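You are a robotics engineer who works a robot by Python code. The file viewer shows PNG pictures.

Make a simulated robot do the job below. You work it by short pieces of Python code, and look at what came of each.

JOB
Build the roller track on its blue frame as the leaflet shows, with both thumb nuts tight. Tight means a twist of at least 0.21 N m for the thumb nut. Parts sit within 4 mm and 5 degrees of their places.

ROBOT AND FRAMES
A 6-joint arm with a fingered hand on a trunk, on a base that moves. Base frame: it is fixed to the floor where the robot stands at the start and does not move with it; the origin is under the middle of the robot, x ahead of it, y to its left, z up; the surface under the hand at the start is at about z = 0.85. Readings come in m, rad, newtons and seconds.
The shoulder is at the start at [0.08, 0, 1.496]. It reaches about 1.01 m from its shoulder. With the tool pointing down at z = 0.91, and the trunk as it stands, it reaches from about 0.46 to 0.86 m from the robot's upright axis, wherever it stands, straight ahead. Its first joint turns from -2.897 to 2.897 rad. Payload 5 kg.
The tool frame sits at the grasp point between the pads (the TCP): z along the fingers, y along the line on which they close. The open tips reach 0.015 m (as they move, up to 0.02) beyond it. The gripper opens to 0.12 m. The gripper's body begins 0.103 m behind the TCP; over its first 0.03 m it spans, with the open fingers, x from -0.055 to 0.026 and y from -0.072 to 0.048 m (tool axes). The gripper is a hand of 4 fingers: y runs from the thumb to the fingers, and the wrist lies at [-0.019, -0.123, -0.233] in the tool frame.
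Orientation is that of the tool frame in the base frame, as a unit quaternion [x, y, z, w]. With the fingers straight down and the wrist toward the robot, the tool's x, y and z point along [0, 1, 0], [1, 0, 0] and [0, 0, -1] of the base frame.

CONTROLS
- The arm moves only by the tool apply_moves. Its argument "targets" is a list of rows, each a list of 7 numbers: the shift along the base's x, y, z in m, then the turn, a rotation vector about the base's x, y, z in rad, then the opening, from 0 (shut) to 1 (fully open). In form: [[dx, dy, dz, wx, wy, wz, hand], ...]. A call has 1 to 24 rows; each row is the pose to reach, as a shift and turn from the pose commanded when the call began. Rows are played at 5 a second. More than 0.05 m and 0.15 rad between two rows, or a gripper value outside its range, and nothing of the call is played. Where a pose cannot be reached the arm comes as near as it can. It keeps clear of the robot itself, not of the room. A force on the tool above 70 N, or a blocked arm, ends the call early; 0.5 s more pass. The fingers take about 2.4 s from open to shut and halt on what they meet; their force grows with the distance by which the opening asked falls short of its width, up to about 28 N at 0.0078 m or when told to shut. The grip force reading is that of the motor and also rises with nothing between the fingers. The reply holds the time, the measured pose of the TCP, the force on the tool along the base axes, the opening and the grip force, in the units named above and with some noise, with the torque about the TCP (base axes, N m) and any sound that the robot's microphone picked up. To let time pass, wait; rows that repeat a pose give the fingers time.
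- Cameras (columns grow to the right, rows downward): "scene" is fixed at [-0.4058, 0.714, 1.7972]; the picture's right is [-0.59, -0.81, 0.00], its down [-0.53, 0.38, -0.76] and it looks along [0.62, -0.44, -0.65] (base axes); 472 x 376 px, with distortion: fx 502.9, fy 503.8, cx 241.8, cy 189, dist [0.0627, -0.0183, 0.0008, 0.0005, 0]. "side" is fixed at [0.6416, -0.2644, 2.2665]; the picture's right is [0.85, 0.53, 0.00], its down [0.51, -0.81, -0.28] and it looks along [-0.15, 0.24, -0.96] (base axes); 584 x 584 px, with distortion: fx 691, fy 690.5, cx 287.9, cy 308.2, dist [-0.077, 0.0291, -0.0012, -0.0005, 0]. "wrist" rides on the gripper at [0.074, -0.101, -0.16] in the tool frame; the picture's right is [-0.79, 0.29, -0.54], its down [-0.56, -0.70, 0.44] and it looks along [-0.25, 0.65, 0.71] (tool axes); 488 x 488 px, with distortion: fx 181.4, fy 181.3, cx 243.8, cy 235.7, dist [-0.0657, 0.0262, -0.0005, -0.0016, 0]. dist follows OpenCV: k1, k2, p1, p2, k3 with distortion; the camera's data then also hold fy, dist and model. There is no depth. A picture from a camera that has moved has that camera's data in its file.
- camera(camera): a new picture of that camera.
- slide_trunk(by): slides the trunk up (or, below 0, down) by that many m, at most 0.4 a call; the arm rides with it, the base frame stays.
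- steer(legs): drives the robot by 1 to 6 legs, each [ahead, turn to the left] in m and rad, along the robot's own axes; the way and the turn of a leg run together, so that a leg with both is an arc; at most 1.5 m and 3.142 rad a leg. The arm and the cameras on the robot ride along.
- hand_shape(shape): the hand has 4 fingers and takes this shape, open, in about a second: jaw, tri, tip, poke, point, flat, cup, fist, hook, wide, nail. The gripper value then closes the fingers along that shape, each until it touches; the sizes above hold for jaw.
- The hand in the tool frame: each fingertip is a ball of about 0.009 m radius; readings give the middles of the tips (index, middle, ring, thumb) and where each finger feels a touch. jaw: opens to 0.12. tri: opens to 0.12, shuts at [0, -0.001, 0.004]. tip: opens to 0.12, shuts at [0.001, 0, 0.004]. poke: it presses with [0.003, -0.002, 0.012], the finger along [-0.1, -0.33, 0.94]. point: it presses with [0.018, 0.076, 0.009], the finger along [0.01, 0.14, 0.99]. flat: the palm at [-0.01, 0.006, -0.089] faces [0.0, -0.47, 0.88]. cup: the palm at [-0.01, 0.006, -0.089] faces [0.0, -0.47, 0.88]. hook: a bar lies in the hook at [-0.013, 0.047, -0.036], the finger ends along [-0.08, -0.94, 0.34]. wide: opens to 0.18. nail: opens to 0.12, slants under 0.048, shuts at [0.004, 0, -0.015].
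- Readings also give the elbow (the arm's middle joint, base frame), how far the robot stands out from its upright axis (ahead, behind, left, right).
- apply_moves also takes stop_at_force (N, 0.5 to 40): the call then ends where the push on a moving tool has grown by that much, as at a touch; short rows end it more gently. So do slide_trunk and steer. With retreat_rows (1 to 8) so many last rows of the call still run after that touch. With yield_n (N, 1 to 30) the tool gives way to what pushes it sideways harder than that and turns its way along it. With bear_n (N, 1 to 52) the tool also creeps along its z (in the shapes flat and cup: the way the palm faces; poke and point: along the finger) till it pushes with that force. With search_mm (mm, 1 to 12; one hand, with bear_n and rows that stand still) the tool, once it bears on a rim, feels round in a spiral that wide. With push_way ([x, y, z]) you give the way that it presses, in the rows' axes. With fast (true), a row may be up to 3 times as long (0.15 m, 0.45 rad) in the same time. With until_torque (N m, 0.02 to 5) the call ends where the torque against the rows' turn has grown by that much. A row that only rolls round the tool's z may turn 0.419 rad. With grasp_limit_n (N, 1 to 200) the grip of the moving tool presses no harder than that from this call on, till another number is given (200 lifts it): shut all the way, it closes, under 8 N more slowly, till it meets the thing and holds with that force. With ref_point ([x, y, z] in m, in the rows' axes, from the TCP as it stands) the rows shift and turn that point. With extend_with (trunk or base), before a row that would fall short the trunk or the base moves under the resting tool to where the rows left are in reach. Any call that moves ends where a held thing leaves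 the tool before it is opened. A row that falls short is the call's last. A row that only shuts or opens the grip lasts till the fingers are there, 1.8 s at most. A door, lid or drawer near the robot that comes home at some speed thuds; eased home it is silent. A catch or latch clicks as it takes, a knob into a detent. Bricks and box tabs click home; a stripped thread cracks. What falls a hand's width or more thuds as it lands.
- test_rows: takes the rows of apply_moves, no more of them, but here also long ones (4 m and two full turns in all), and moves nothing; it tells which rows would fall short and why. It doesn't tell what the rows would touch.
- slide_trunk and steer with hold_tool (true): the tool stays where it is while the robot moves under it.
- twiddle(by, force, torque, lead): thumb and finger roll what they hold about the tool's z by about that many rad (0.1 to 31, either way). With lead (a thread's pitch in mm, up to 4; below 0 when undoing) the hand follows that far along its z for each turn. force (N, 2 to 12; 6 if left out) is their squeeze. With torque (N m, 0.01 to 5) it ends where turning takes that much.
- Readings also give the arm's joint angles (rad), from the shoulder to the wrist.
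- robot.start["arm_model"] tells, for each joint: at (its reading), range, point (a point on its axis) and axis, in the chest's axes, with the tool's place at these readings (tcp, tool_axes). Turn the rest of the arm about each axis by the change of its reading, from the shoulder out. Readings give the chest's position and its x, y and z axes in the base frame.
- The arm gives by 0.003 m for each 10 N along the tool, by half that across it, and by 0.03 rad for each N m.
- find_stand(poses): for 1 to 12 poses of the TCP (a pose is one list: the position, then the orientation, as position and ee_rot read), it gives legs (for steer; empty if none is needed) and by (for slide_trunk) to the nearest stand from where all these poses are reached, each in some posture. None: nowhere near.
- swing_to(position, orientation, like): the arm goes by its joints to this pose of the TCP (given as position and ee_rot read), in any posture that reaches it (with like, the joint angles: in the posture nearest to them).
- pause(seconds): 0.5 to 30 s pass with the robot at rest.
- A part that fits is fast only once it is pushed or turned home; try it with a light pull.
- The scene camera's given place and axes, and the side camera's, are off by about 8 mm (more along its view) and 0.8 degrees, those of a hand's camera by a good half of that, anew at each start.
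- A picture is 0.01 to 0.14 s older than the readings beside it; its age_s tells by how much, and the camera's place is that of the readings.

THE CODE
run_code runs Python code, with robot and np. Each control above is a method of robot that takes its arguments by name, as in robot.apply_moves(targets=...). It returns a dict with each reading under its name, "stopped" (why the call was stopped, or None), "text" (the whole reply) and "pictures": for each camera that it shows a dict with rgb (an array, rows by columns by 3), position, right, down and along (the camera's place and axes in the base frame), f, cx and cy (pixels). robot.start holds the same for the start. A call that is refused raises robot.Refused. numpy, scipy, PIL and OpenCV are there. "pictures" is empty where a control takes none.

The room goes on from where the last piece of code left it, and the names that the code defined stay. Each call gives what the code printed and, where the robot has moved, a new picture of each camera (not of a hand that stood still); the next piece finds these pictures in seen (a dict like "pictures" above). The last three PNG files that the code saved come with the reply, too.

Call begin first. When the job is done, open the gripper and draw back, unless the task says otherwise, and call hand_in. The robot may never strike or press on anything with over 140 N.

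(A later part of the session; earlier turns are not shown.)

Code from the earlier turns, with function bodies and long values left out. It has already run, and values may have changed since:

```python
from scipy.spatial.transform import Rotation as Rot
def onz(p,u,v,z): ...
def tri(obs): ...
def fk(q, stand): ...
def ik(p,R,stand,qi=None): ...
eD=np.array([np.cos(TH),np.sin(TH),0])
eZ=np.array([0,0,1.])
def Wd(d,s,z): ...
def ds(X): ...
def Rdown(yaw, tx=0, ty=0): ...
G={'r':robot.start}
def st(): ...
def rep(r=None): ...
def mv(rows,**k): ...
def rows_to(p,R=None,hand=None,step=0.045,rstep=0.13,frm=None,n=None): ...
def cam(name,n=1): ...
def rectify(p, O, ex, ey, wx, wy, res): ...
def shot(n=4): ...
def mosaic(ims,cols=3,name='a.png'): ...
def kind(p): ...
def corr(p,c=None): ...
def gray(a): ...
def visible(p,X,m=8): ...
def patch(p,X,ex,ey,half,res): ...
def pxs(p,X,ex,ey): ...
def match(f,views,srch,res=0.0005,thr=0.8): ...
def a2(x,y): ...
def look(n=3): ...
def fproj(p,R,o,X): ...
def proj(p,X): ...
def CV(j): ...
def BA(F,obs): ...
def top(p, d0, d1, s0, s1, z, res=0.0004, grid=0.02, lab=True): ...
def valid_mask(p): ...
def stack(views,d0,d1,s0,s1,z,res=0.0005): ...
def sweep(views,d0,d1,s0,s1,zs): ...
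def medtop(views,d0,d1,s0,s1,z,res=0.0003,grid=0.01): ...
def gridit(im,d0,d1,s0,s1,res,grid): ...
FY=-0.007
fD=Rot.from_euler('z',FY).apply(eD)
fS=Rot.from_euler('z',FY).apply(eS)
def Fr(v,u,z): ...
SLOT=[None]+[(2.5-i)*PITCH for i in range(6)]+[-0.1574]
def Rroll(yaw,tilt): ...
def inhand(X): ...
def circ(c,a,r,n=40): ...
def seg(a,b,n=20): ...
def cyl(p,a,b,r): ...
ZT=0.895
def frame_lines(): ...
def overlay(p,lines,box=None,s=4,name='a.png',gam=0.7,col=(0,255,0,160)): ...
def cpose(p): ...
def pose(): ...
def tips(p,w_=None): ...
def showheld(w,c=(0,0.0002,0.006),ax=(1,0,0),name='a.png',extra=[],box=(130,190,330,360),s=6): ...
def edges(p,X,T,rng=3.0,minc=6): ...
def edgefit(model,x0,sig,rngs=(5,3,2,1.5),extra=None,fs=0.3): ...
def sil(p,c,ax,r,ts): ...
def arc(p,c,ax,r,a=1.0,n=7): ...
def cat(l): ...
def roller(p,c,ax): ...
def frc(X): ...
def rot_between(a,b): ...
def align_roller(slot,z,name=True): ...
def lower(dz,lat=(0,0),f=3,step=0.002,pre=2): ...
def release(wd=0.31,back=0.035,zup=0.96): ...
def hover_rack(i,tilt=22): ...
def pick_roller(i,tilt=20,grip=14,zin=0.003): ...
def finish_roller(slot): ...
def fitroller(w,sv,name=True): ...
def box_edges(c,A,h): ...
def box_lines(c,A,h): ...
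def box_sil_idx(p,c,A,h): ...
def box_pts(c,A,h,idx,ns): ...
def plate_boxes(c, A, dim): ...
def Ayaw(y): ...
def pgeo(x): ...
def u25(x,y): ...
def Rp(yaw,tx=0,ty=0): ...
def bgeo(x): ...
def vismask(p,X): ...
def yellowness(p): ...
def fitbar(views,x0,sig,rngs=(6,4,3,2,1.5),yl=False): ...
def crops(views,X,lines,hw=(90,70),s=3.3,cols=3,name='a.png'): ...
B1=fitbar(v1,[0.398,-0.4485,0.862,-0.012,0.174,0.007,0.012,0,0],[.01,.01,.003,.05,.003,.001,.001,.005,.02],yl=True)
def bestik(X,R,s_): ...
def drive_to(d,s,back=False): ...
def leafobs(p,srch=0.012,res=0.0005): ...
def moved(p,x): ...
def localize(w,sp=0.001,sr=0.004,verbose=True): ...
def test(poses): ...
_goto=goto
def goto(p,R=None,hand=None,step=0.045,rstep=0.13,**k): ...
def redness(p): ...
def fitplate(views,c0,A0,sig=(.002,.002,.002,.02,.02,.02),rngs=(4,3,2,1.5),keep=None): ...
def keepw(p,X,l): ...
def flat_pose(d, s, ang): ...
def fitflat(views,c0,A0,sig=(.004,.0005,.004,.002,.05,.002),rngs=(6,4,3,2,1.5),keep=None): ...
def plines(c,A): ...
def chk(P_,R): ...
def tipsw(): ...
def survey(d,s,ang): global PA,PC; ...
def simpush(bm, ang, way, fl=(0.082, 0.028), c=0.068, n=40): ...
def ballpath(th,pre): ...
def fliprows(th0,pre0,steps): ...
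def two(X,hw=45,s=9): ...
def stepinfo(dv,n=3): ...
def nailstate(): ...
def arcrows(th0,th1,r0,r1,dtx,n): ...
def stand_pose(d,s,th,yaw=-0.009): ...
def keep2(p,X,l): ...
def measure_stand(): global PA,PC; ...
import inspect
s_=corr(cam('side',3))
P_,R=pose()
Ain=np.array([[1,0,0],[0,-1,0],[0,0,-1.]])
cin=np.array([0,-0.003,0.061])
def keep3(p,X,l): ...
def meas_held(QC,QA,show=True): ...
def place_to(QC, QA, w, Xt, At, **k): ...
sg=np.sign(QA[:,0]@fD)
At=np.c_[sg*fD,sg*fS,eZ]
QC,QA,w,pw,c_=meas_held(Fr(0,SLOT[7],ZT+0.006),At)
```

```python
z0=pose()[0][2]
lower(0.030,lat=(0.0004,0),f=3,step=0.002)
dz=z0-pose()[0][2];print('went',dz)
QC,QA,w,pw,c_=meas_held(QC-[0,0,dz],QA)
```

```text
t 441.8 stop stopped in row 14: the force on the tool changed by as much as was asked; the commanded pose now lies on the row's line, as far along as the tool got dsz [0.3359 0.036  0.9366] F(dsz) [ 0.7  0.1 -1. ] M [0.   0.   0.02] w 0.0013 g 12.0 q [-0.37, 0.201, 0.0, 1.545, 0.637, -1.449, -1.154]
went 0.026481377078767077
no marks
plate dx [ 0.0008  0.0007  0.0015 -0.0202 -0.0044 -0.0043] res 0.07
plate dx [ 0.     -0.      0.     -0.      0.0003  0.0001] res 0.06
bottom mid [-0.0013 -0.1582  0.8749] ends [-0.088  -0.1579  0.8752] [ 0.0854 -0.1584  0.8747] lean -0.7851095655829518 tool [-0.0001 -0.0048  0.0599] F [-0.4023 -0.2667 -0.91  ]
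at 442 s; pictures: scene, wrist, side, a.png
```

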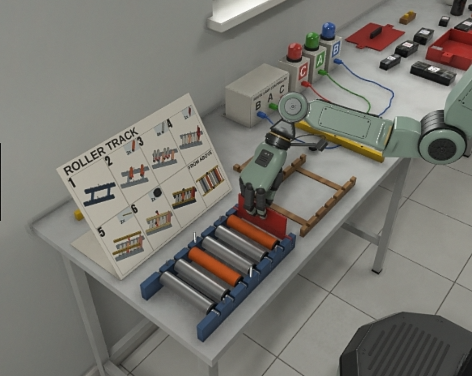

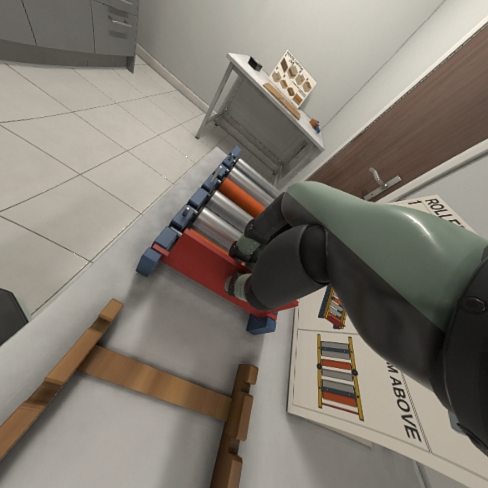

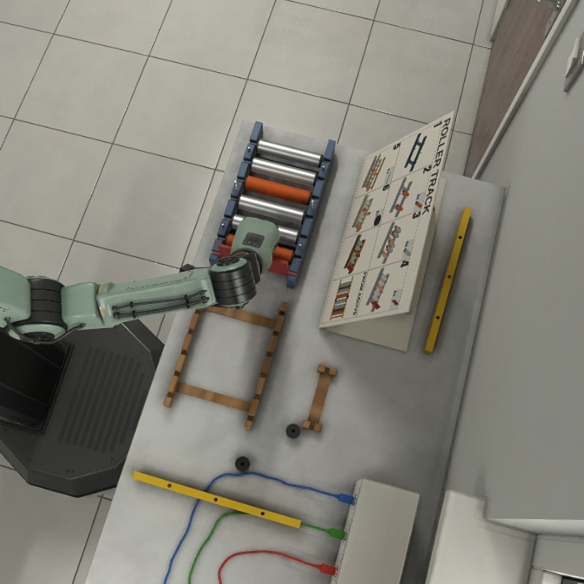

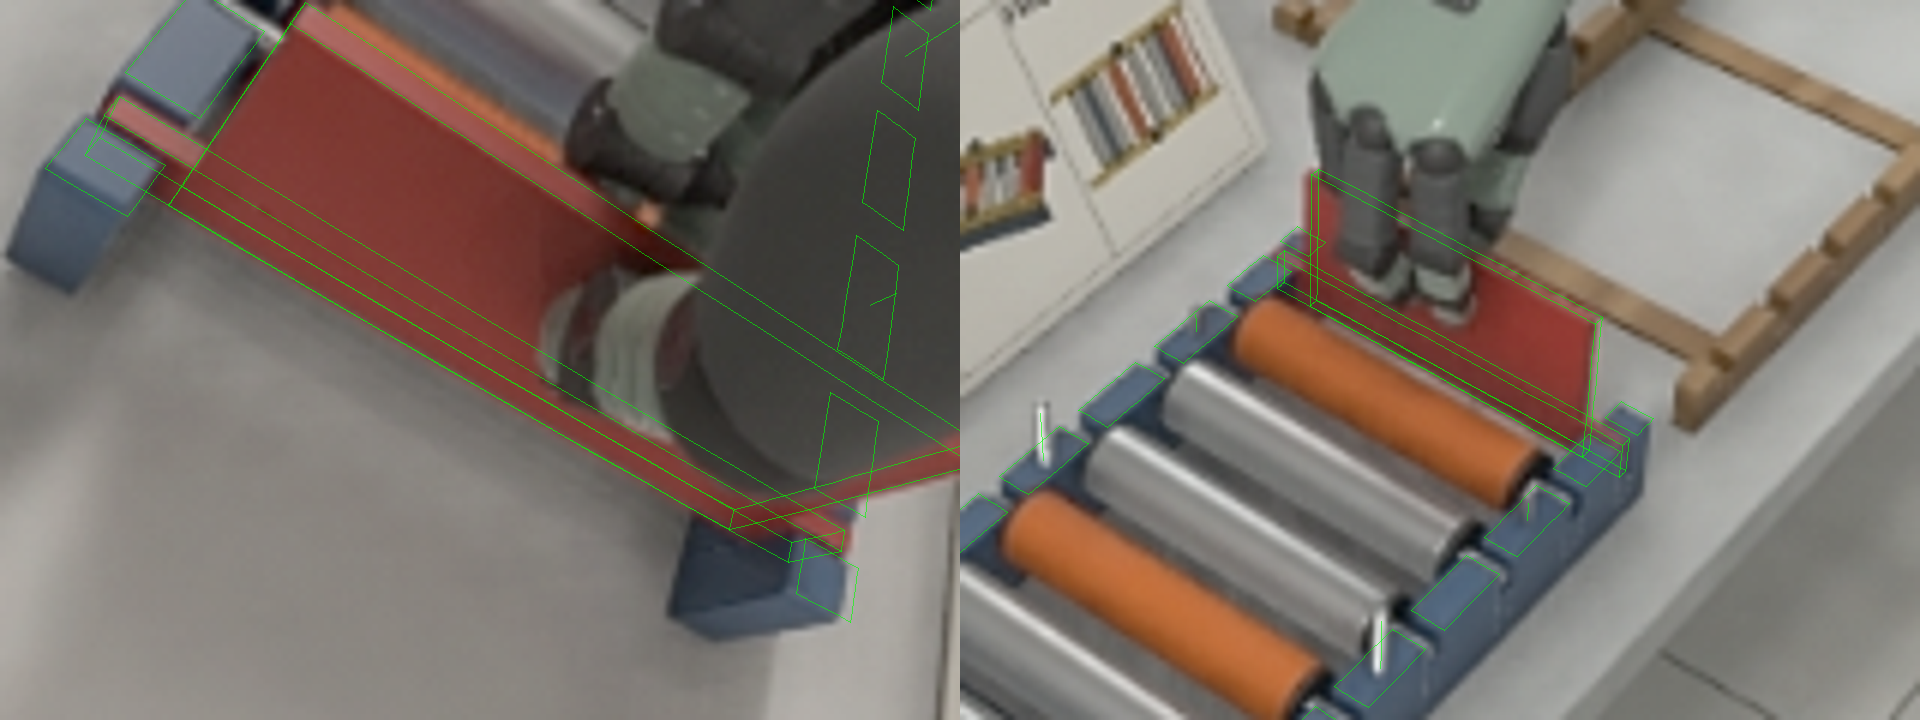

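```python
mv([[0,0,0,0,0,0,0.1]]*3);rep()
release(wd=0.25,back=0.04,zup=1.02)
QC,QA,w,pw,c_=meas_held(QC,QA,show=False)
crops([pw,c_,corr(cam('side',2))],QC+[0,0,0.02],[],hw=(80,60),s=4,cols=3)
```

```text
t 443.8 stop None dsz [0.3359 0.0361 0.9367] F(dsz) [ 0.5  0.3 -0.5] M [ 0.01  0.01 -0.02] w 0.0112 g 0.1 q [-0.372, 0.201, 0.0, 1.545, 0.637, -1.449, -1.154]
t 445.0 stop None dsz [0.3359 0.0361 0.9368] F(dsz) [0.1 0.1 0.6] M [0.01 0.03 0.03] w 0.0272 g 0.1 q [-0.372, 0.201, 0.0, 1.545, 0.637, -1.449, -1.154]
t 447.0 stop None dsz [0.3339 0.0333 0.9749] F(dsz) [ 0.6  0.3 -0.2] M [ 0.01  0.02 -0.01] w 0.0272 g 0.0 q [-0.367, 0.206, 0.0, 1.651, 0.634, -1.543, -1.091]
marks 2 cam shift [ 0.0002  0.0003 -0.0002] rot [ 0.0013 -0.0002  0.0005] tcp shift [ 0.0002  0.0005 -0.0001] res 0.05
plate dx [-0.0005 -0.0011  0.0012  0.0293 -0.0049  0.0023] res 0.09
plate dx [ 0.      0.      0.      0.0002 -0.0002 -0.    ] res 0.08
bottom mid [-0.0008 -0.1571  0.8762] ends [-0.0875 -0.157   0.8769] [ 0.0859 -0.1571  0.8755] lean 0.9042722162738361 tool [ 0.0002 -0.006   0.1434] F [ 0.0338 -0.3437  0.2   ]
at 448 s; pictures: scene, wrist, side, a.png
```

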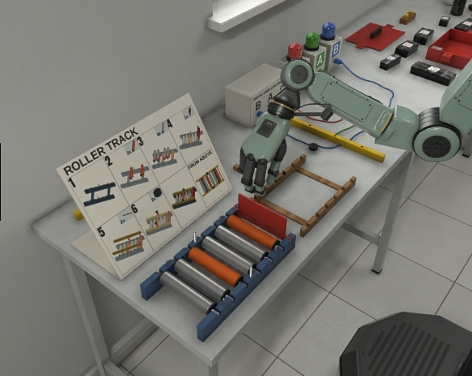

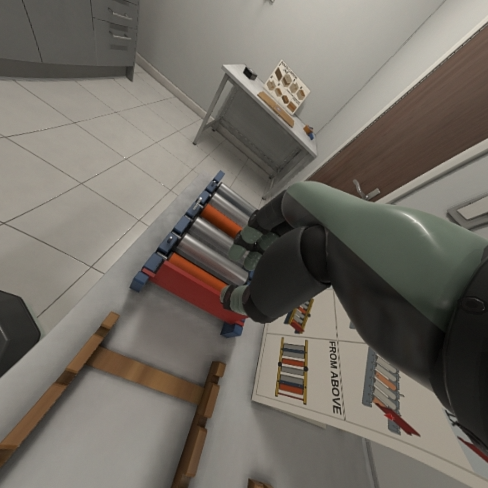

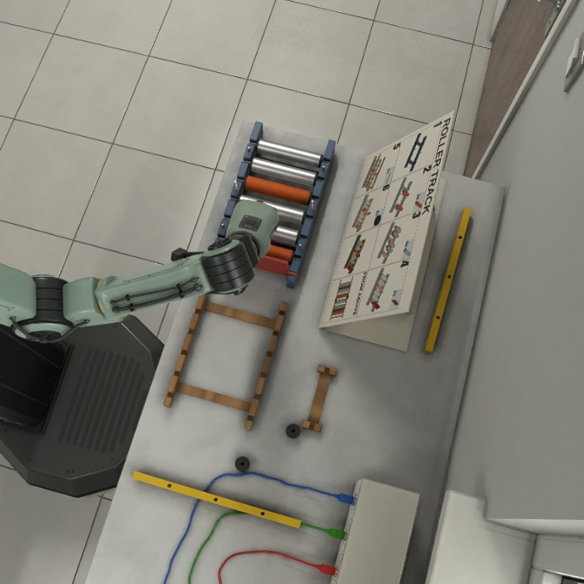

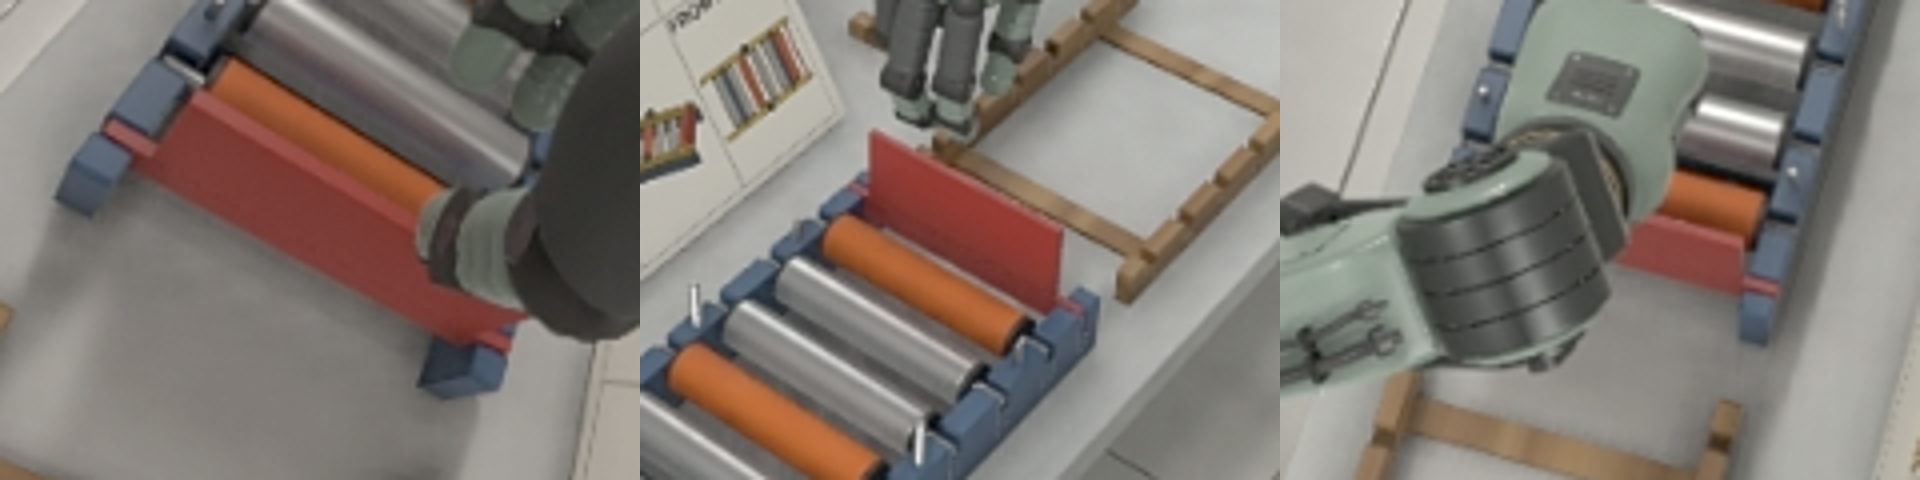

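```python
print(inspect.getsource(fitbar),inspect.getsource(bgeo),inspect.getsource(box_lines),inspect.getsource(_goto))
XB=Wd(B1[0],B1[1],0.95)
print(test([(Wd(0.38,-0.2,1.05),Rp(0)),(XB+[0,0,0.05],Rp(-np.pi/2+B1[3])),(XB-[0,0,0.08],Rp(-np.pi/2+B1[3]))]))
for X,R in [(XB-[0,0,0.08],Rp(-np.pi/2)),(Fr(0.0867,0,0.915),Rp(0)),(Fr(-0.0867,0,0.915),Rp(0)),(Fr(-0.0867,0,1.0),Rp(0))]: print(bestik(X,R,st()))
```

```text
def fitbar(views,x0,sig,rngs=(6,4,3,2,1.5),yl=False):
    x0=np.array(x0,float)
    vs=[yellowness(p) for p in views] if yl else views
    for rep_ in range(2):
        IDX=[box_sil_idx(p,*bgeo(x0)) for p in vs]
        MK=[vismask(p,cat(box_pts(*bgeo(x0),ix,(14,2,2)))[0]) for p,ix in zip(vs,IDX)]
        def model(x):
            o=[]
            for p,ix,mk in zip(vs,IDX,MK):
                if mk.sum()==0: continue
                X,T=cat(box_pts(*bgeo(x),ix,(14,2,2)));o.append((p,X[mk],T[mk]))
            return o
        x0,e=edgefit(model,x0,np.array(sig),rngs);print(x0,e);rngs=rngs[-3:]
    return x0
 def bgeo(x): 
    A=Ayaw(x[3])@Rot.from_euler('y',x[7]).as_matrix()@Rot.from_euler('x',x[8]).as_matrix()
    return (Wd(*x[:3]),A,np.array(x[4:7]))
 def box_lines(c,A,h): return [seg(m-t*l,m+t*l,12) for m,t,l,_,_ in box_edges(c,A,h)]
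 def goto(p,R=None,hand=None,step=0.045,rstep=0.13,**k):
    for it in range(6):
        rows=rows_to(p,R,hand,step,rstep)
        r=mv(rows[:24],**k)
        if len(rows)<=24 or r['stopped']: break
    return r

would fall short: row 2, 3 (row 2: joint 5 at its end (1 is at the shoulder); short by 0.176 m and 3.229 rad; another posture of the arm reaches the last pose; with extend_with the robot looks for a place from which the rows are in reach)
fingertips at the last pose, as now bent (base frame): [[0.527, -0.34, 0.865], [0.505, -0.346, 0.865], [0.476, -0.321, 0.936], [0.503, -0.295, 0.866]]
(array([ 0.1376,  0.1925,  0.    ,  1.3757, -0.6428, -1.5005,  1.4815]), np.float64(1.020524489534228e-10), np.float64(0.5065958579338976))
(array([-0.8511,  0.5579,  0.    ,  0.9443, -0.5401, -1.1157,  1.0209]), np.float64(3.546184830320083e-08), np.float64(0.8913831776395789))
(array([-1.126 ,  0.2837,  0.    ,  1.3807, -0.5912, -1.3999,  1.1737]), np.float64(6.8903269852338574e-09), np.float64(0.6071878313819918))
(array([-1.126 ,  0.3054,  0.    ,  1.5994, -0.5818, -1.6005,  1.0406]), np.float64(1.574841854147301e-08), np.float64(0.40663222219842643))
at 448 s; pictures: scene, wrist, side
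```

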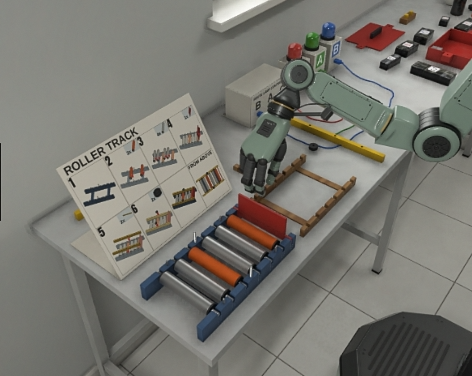

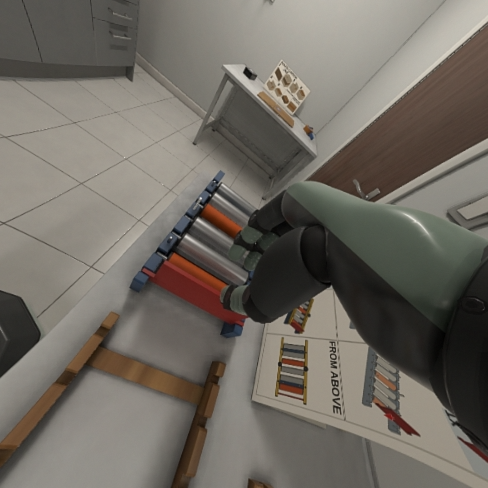

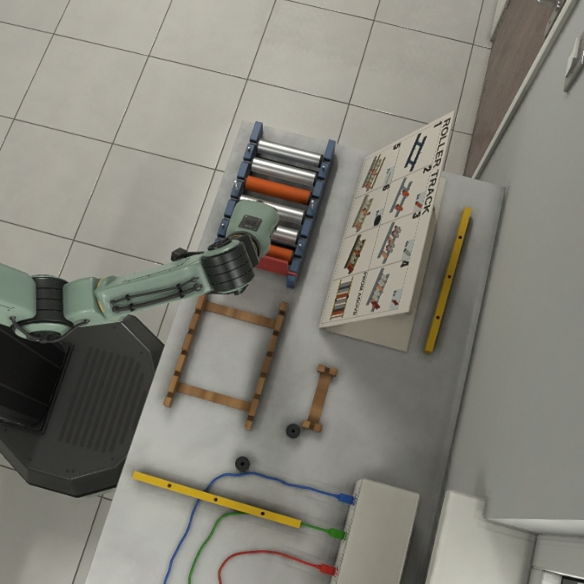

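```python
goto(Wd(0.40,-0.2,1.03),Rp(0),hand=0.4);rep()
print(test([(XB+[0,0,0.03],Rp(-np.pi/2+B1[3])),(XB-[0,0,0.08],Rp(-np.pi/2+B1[3]))]))
goto(XB+[0,0,0.02],Rp(-np.pi/2+B1[3]));rep()
w=look(2);pw=localize(w);c_=corr(cam('scene',2));s_=corr(cam('side',2))
crops([pw,c_,s_],Wd(*B1[:3]),box_lines(*bgeo(B1)),hw=(110,110),s=2.9,cols=3)
```

```text
t 451.4 stop None dsz [ 0.4005 -0.2     1.0315] F(dsz) [-0.2  0.9 -0.2] M [-0.01  0.02  0.  ] w 0.0443 g 0.1 q [-0.14, 0.005, 0.0, 2.089, -0.101, -1.454, 0.148]
every row is in reach
fingertips at the last pose, as now bent (base frame): [[0.529, -0.35, 0.864], [0.507, -0.356, 0.864], [0.475, -0.322, 0.935], [0.5, -0.288, 0.865]]
t 454.5 stop None dsz [ 0.3979 -0.4537  0.9692] F(dsz) [-0.3 -0.3  0.6] M [ 0.01 -0.01  0.  ] w 0.0443 g 0.1 q [0.141, 0.202, 0.0, 1.662, -0.649, -1.74, 1.302]
no marks
at 455 s; pictures: scene, wrist, side, a.png
```

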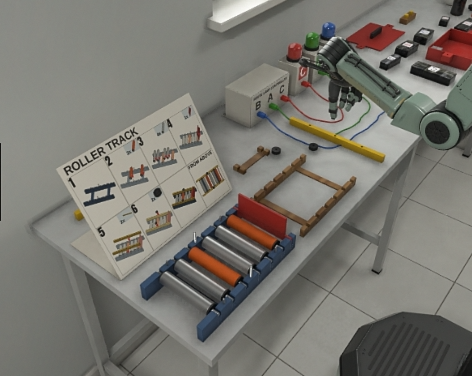

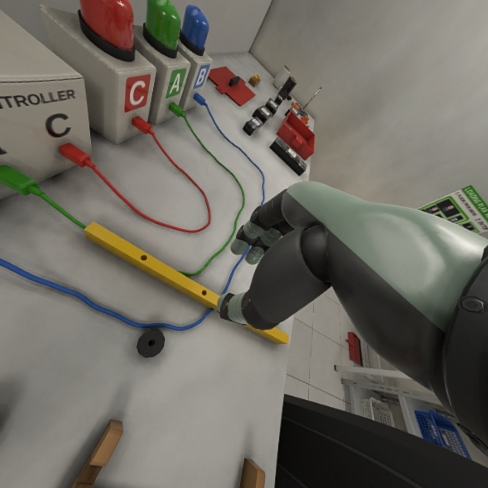

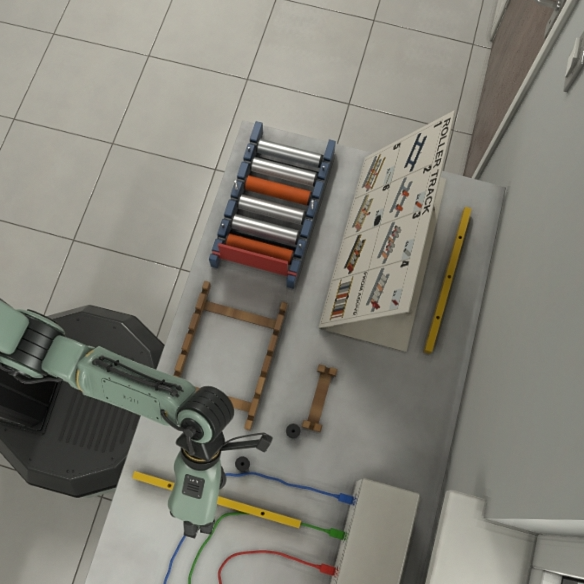

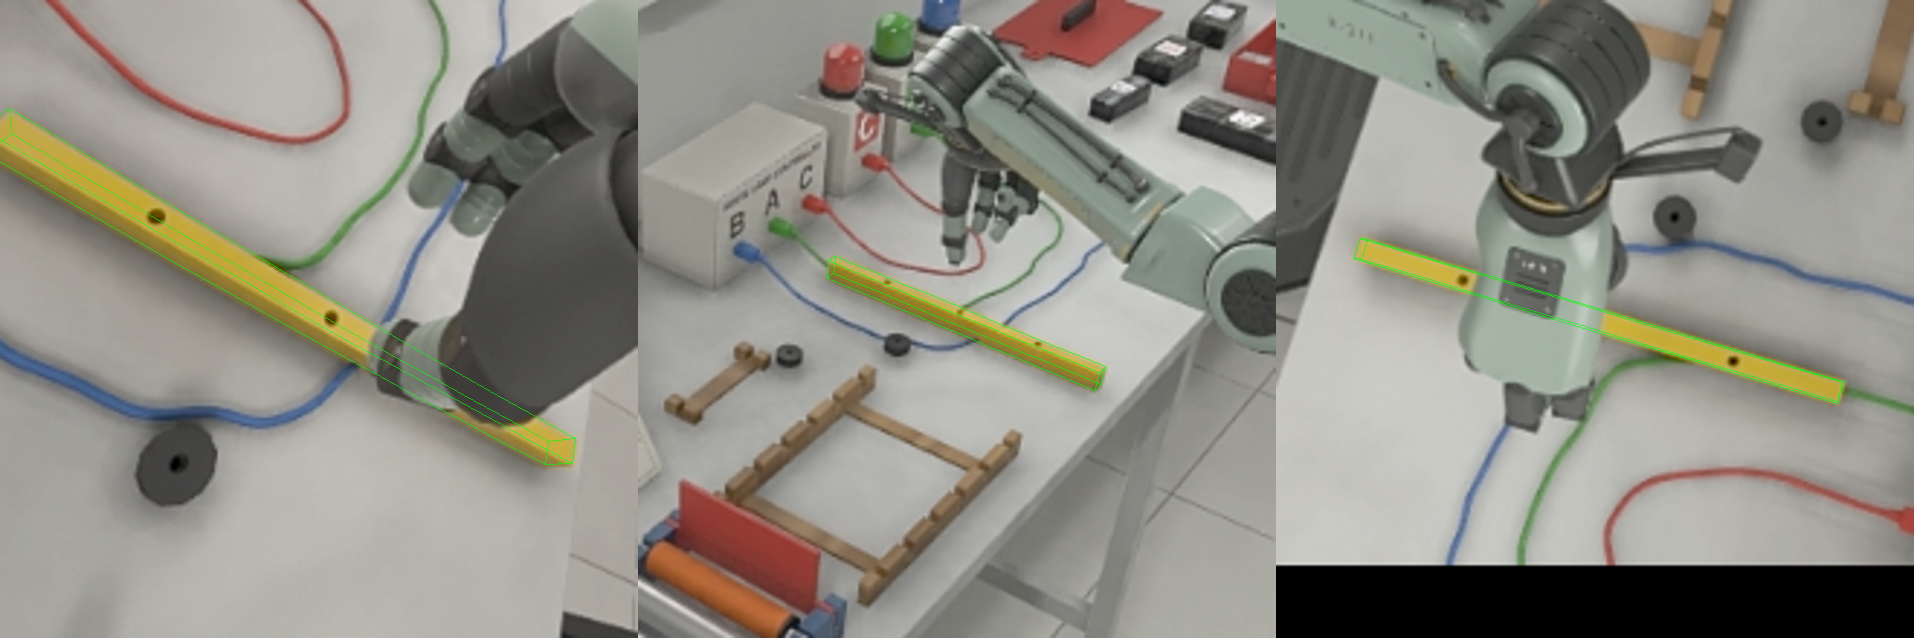

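```python
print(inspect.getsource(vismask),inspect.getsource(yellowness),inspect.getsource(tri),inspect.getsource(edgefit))
def blob(p,X,r=4.5,dark=True):
    uv=proj(p,X)[0];a=p['rgb'][...,0].astype(float)
    for it in range(4):
        yy,xx=np.mgrid[0:a.shape[0],0:a.shape[1]];d=np.hypot(xx-uv[0],yy-uv[1]);m=d<r
        hi=np.percentile(a[m],80);lo=a[m].min();wt=np.clip(hi-a[m]-0.3*(hi-lo),0,None)
        uv=np.array([(wt*xx[m]).sum(),(wt*yy[m]).sum()])/wt.sum()
    return uv,wt.sum()/max(wt.max(),1)
c,A,h=bgeo(B1)
for k in (-1,0,1):
    X=c+A[:,0]*k*0.0964+[0,0,h[2]]
    for nm,p,r_ in (('w',pw,4.5),('sc',c_,2.2),('si',s_,3.2)):
        uv,n=blob(p,X,r_);print(k,nm,uv.round(2),(uv-proj(p,X)[0]).round(2),round(n,1),ds(onz(p,uv,0.874)))
```

```text
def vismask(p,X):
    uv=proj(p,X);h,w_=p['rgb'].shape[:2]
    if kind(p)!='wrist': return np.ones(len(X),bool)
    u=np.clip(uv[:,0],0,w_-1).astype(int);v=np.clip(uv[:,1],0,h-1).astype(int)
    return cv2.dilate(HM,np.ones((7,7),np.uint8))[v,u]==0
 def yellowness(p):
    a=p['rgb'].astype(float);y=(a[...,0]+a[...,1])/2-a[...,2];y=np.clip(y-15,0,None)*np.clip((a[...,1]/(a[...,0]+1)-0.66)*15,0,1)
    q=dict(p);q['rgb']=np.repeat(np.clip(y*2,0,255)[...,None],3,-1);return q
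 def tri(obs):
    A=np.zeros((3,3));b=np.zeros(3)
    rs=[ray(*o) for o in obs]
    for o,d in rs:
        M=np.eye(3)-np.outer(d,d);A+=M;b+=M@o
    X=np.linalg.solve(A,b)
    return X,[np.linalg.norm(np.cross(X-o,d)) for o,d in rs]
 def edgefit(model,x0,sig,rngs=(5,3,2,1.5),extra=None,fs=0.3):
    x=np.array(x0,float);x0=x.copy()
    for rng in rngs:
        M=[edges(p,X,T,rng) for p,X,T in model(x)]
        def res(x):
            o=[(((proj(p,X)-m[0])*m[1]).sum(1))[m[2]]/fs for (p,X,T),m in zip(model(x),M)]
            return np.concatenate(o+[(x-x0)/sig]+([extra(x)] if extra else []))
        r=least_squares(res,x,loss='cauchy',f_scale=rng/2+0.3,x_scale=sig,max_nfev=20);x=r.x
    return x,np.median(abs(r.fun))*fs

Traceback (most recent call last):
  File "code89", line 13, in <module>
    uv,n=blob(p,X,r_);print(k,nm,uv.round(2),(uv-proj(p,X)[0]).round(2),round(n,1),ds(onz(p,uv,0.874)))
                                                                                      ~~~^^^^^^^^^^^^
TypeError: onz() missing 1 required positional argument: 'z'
at 455 s; pictures: none, as the robot has not moved
```

```python
for k in (-1,0,1):
    X=c+A[:,0]*k*0.0964+[0,0,h[2]]
    for nm,p,r_ in (('w',pw,4.5),('sc',c_,2.2),('si',s_,3.2)):
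        uv,n=blob(p,X,r_);print(k,nm,uv.round(2),(uv-proj(p,X)[0]).round(2),round(n,1),ds(onz(p,*uv,0.874)))
X=c+A[:,0]*0.0964+[0,0,h[2]]
T,e=tri([(p,*blob(p,X,r_)[0]) for p,r_ in ((pw,4.5),(c_,2.2),(s_,3.2))]);print(ds(T),e)
x=fitbar([pw,c_],B1,[.003,.003,.002,.02,.003,.002,.002,.005,.01],rngs=(3,2,1.5),yl=False)
crops([pw],Wd(*B1[:3])+0.08*eD,box_lines(*bgeo(x)),hw=(90,60),s=9,cols=1)
```

```text
-1 w [255.64 314.35] [ 1.34 -5.68] 20.6 [ 0.3015 -0.4595  0.874 ]
-1 sc [361.43 146.05] [-0.24 -0.14] 1.9 [ 0.3023 -0.4503  0.874 ]
-1 si [169.08 485.12] [0.58 0.06] 6.3 [ 0.3025 -0.4499  0.874 ]
0 w [203.69 292.35] [0.16 0.89] 13.4 [ 0.3969 -0.4502  0.874 ]
0 sc [336.75 133.4 ] [ 2.   -1.71] 3.6 [ 0.3977 -0.4639  0.874 ]
0 si [214.95 499.08] [-0.11 -0.01] 12.8 [ 0.3975 -0.4512  0.874 ]
1 w [143.4  257.34] [0.55 1.2 ] 19.2 [ 0.4927 -0.4513  0.874 ]
1 sc [308.83 125.76] [-0.56  1.14] 4.6 [ 0.4922 -0.4458  0.874 ]
1 si [262.15 513.03] [-0.07 -0.11] 6.0 [ 0.4939 -0.452   0.874 ]
[ 0.494  -0.452   0.8701] [np.float64(0.0011908502354989793), np.float64(0.001408253000372356), np.float64(0.00022445686295506165)]
[ 0.3971 -0.4505  0.8619 -0.0129  0.1712  0.007   0.0123  0.0019  0.0288] 0.0508382818354046
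[ 0.3971 -0.4505  0.8618 -0.0132  0.1712  0.007   0.0123  0.0024  0.0269] 0.04316527102867821
at 455 s; pictures: a.png
```

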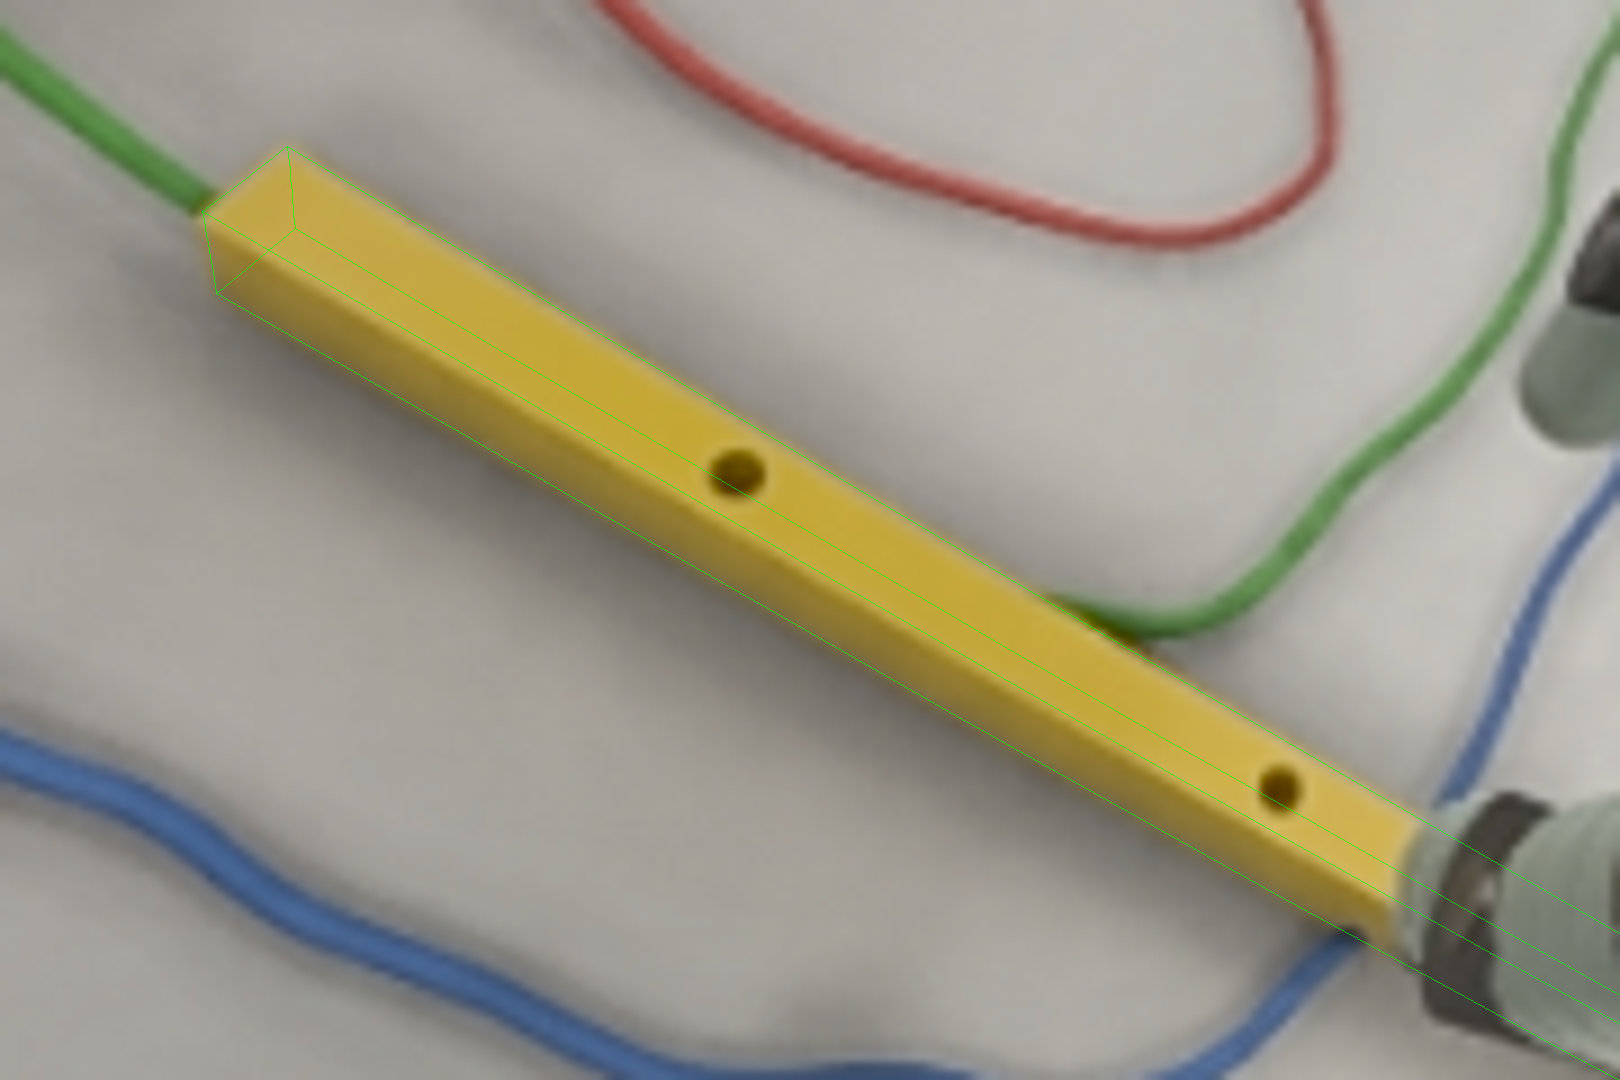

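```python
XB=Wd(0.3972,-0.4506,0.870);RB=Rp(-np.pi/2-0.012)
goto(XB+[0,0,0.035],RB,step=0.02);rep();print(ds(pose()[0]))
goto(XB,RB,step=0.005,stop_at_force=3);rep();print(ds(pose()[0]))
two(XB)
```

```text
t 456.2 stop None dsz [ 0.3974 -0.4515  0.9056] F(dsz) [ 0.7  0.4 -0.2] M [0.03 0.05 0.03] w 0.0443 g 0.1 q [0.136, 0.192, 0.0, 1.485, -0.646, -1.597, 1.429]
[ 0.3987 -0.4521  0.9053]
t 458.1 stop None dsz [ 0.3973 -0.4486  0.87  ] F(dsz) [0.3 0.  1.1] M [ 0.01 -0.01 -0.01] w 0.0443 g 0.0 q [0.134, 0.188, 0.0, 1.386, -0.642, -1.51, 1.489]
[ 0.3969 -0.4478  0.8687]
at 458 s; pictures: scene, wrist, side, a.png
```

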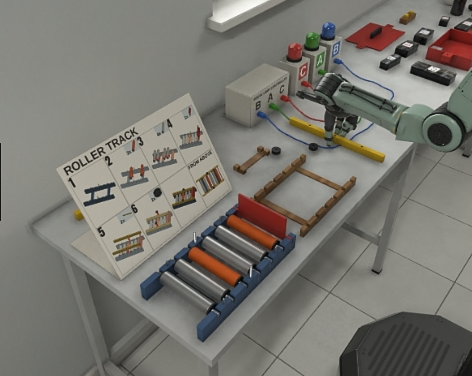

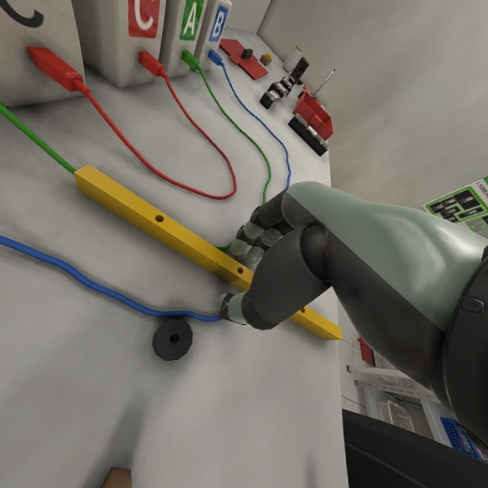

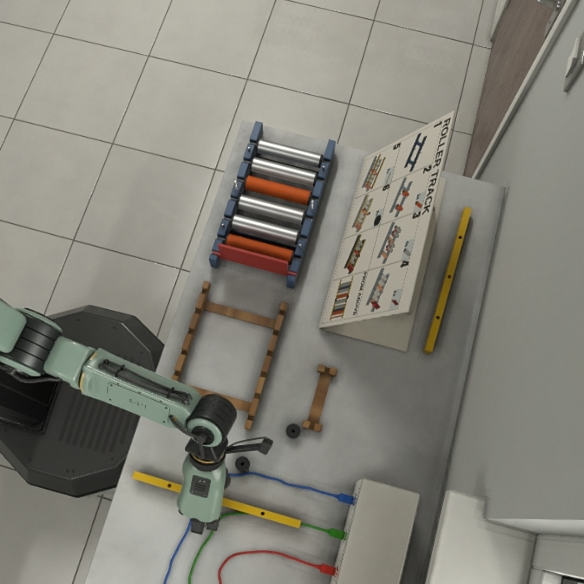

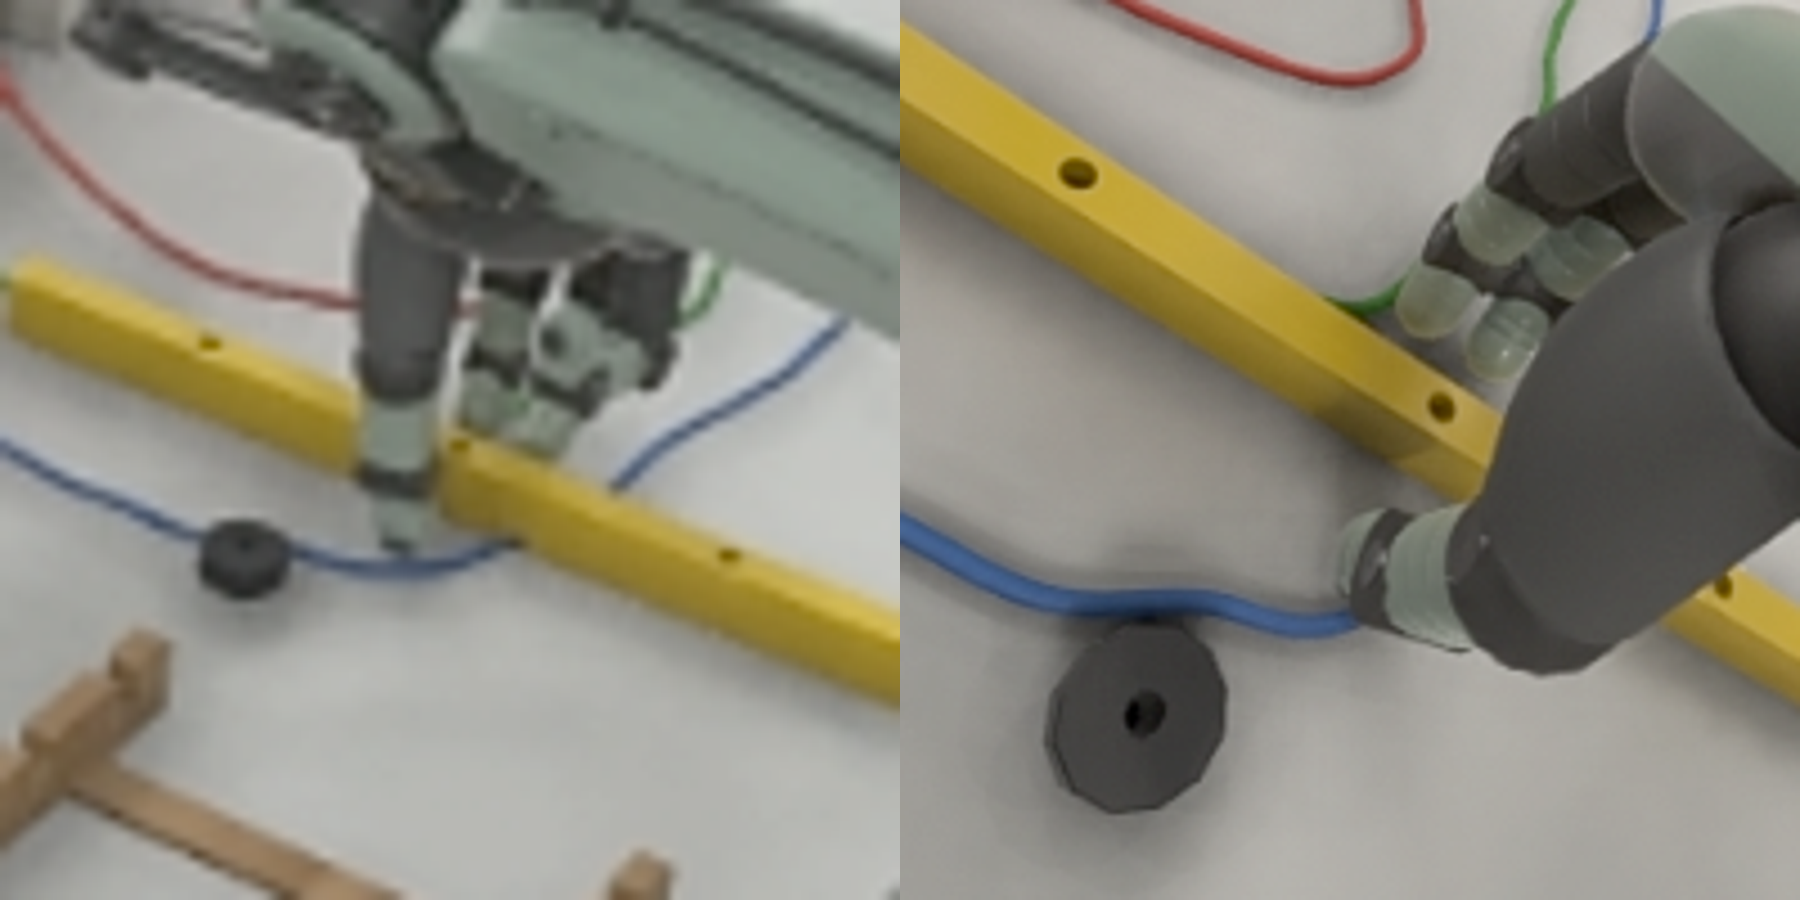

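```python
def holes_in(w,X0,A,z=None,ks=(-1,0,1)):
    p=corr(w);o={}
    for k in ks:
        X=X0+A[:,0]*k*0.0964;uv,n=blob(p,X,5);o[k]=(onz(p,*uv,X[2]),uv,n)
    return o
w=look(2);o=holes_in(w,Wd(0.3972,-0.4506,0.873),A)
for k in o: print(k,ds(o[k][0]),w['R'].T@(o[k][0]-w['tcp']),o[k][1:])
l=w['R'].T@(o[0][0]-w['tcp']);dl=w['R']@np.array([l[0],l[1]+0.001,0])
mv([np.r_[dl,0,0,0,0.4]]*2);rep()
mv([[0,0,0,0,0,0,0.22]]*2,grasp_limit_n=16);rep()
mv([[0,0,0,0,0,0,0.0]]*3,grasp_limit_n=16);rep();print(G['r']['fingertips'],G['r'].get('touch'))
two(XB)
```

```text
-1 [ 0.3076 -0.4523  0.8728] [-0.0897  0.0054 -0.004 ] (array([299.8989, 304.8962]), np.float64(46.655462184873954))
0 [ 0.3984 -0.4493  0.873 ] [ 0.0011  0.0016 -0.0041] (array([240.2885, 270.5263]), np.float64(20.255102040816325))
1 [ 0.4941 -0.4501  0.8732] [ 0.0968  0.0015 -0.0041] (array([159.7314, 218.8989]), np.float64(28.958725063058935))
t 459.1 stop None dsz [ 0.3984 -0.4526  0.8688] F(dsz) [-0.2  0.5 -0.6] M [ 0.02  0.04 -0.03] w 0.0443 g 0.1 q [0.14, 0.194, 0.0, 1.379, -0.642, -1.506, 1.485]
t 460.3 stop None dsz [ 0.3982 -0.4525  0.8688] F(dsz) [-0.3 -0.9 -0.2] M [ 0.01 -0.02 -0.02] w 0.025 g 0.1 q [0.14, 0.194, 0.0, 1.379, -0.642, -1.506, 1.485]
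t 461.8 stop None dsz [ 0.3983 -0.4526  0.8684] F(dsz) [ 0.1 -0.2 -0.1] M [-0.02 -0.    0.03] w 0.0097 g 15.7 q [0.14, 0.194, 0.0, 1.379, -0.642, -1.506, 1.485]
[[0.0106, 0.0126, 0.0053], [-0.012, 0.0127, 0.0044], [-0.0339, -0.0085, -0.0721], [-0.0001, -0.0163, 0.0031]] [[0.0122, 0.005, 0.0045], [-0.0124, 0.0061, 0.0042], None, [-0.0008, -0.0085, 0.0028]]
at 462 s; pictures: scene, wrist, side, a.png
```

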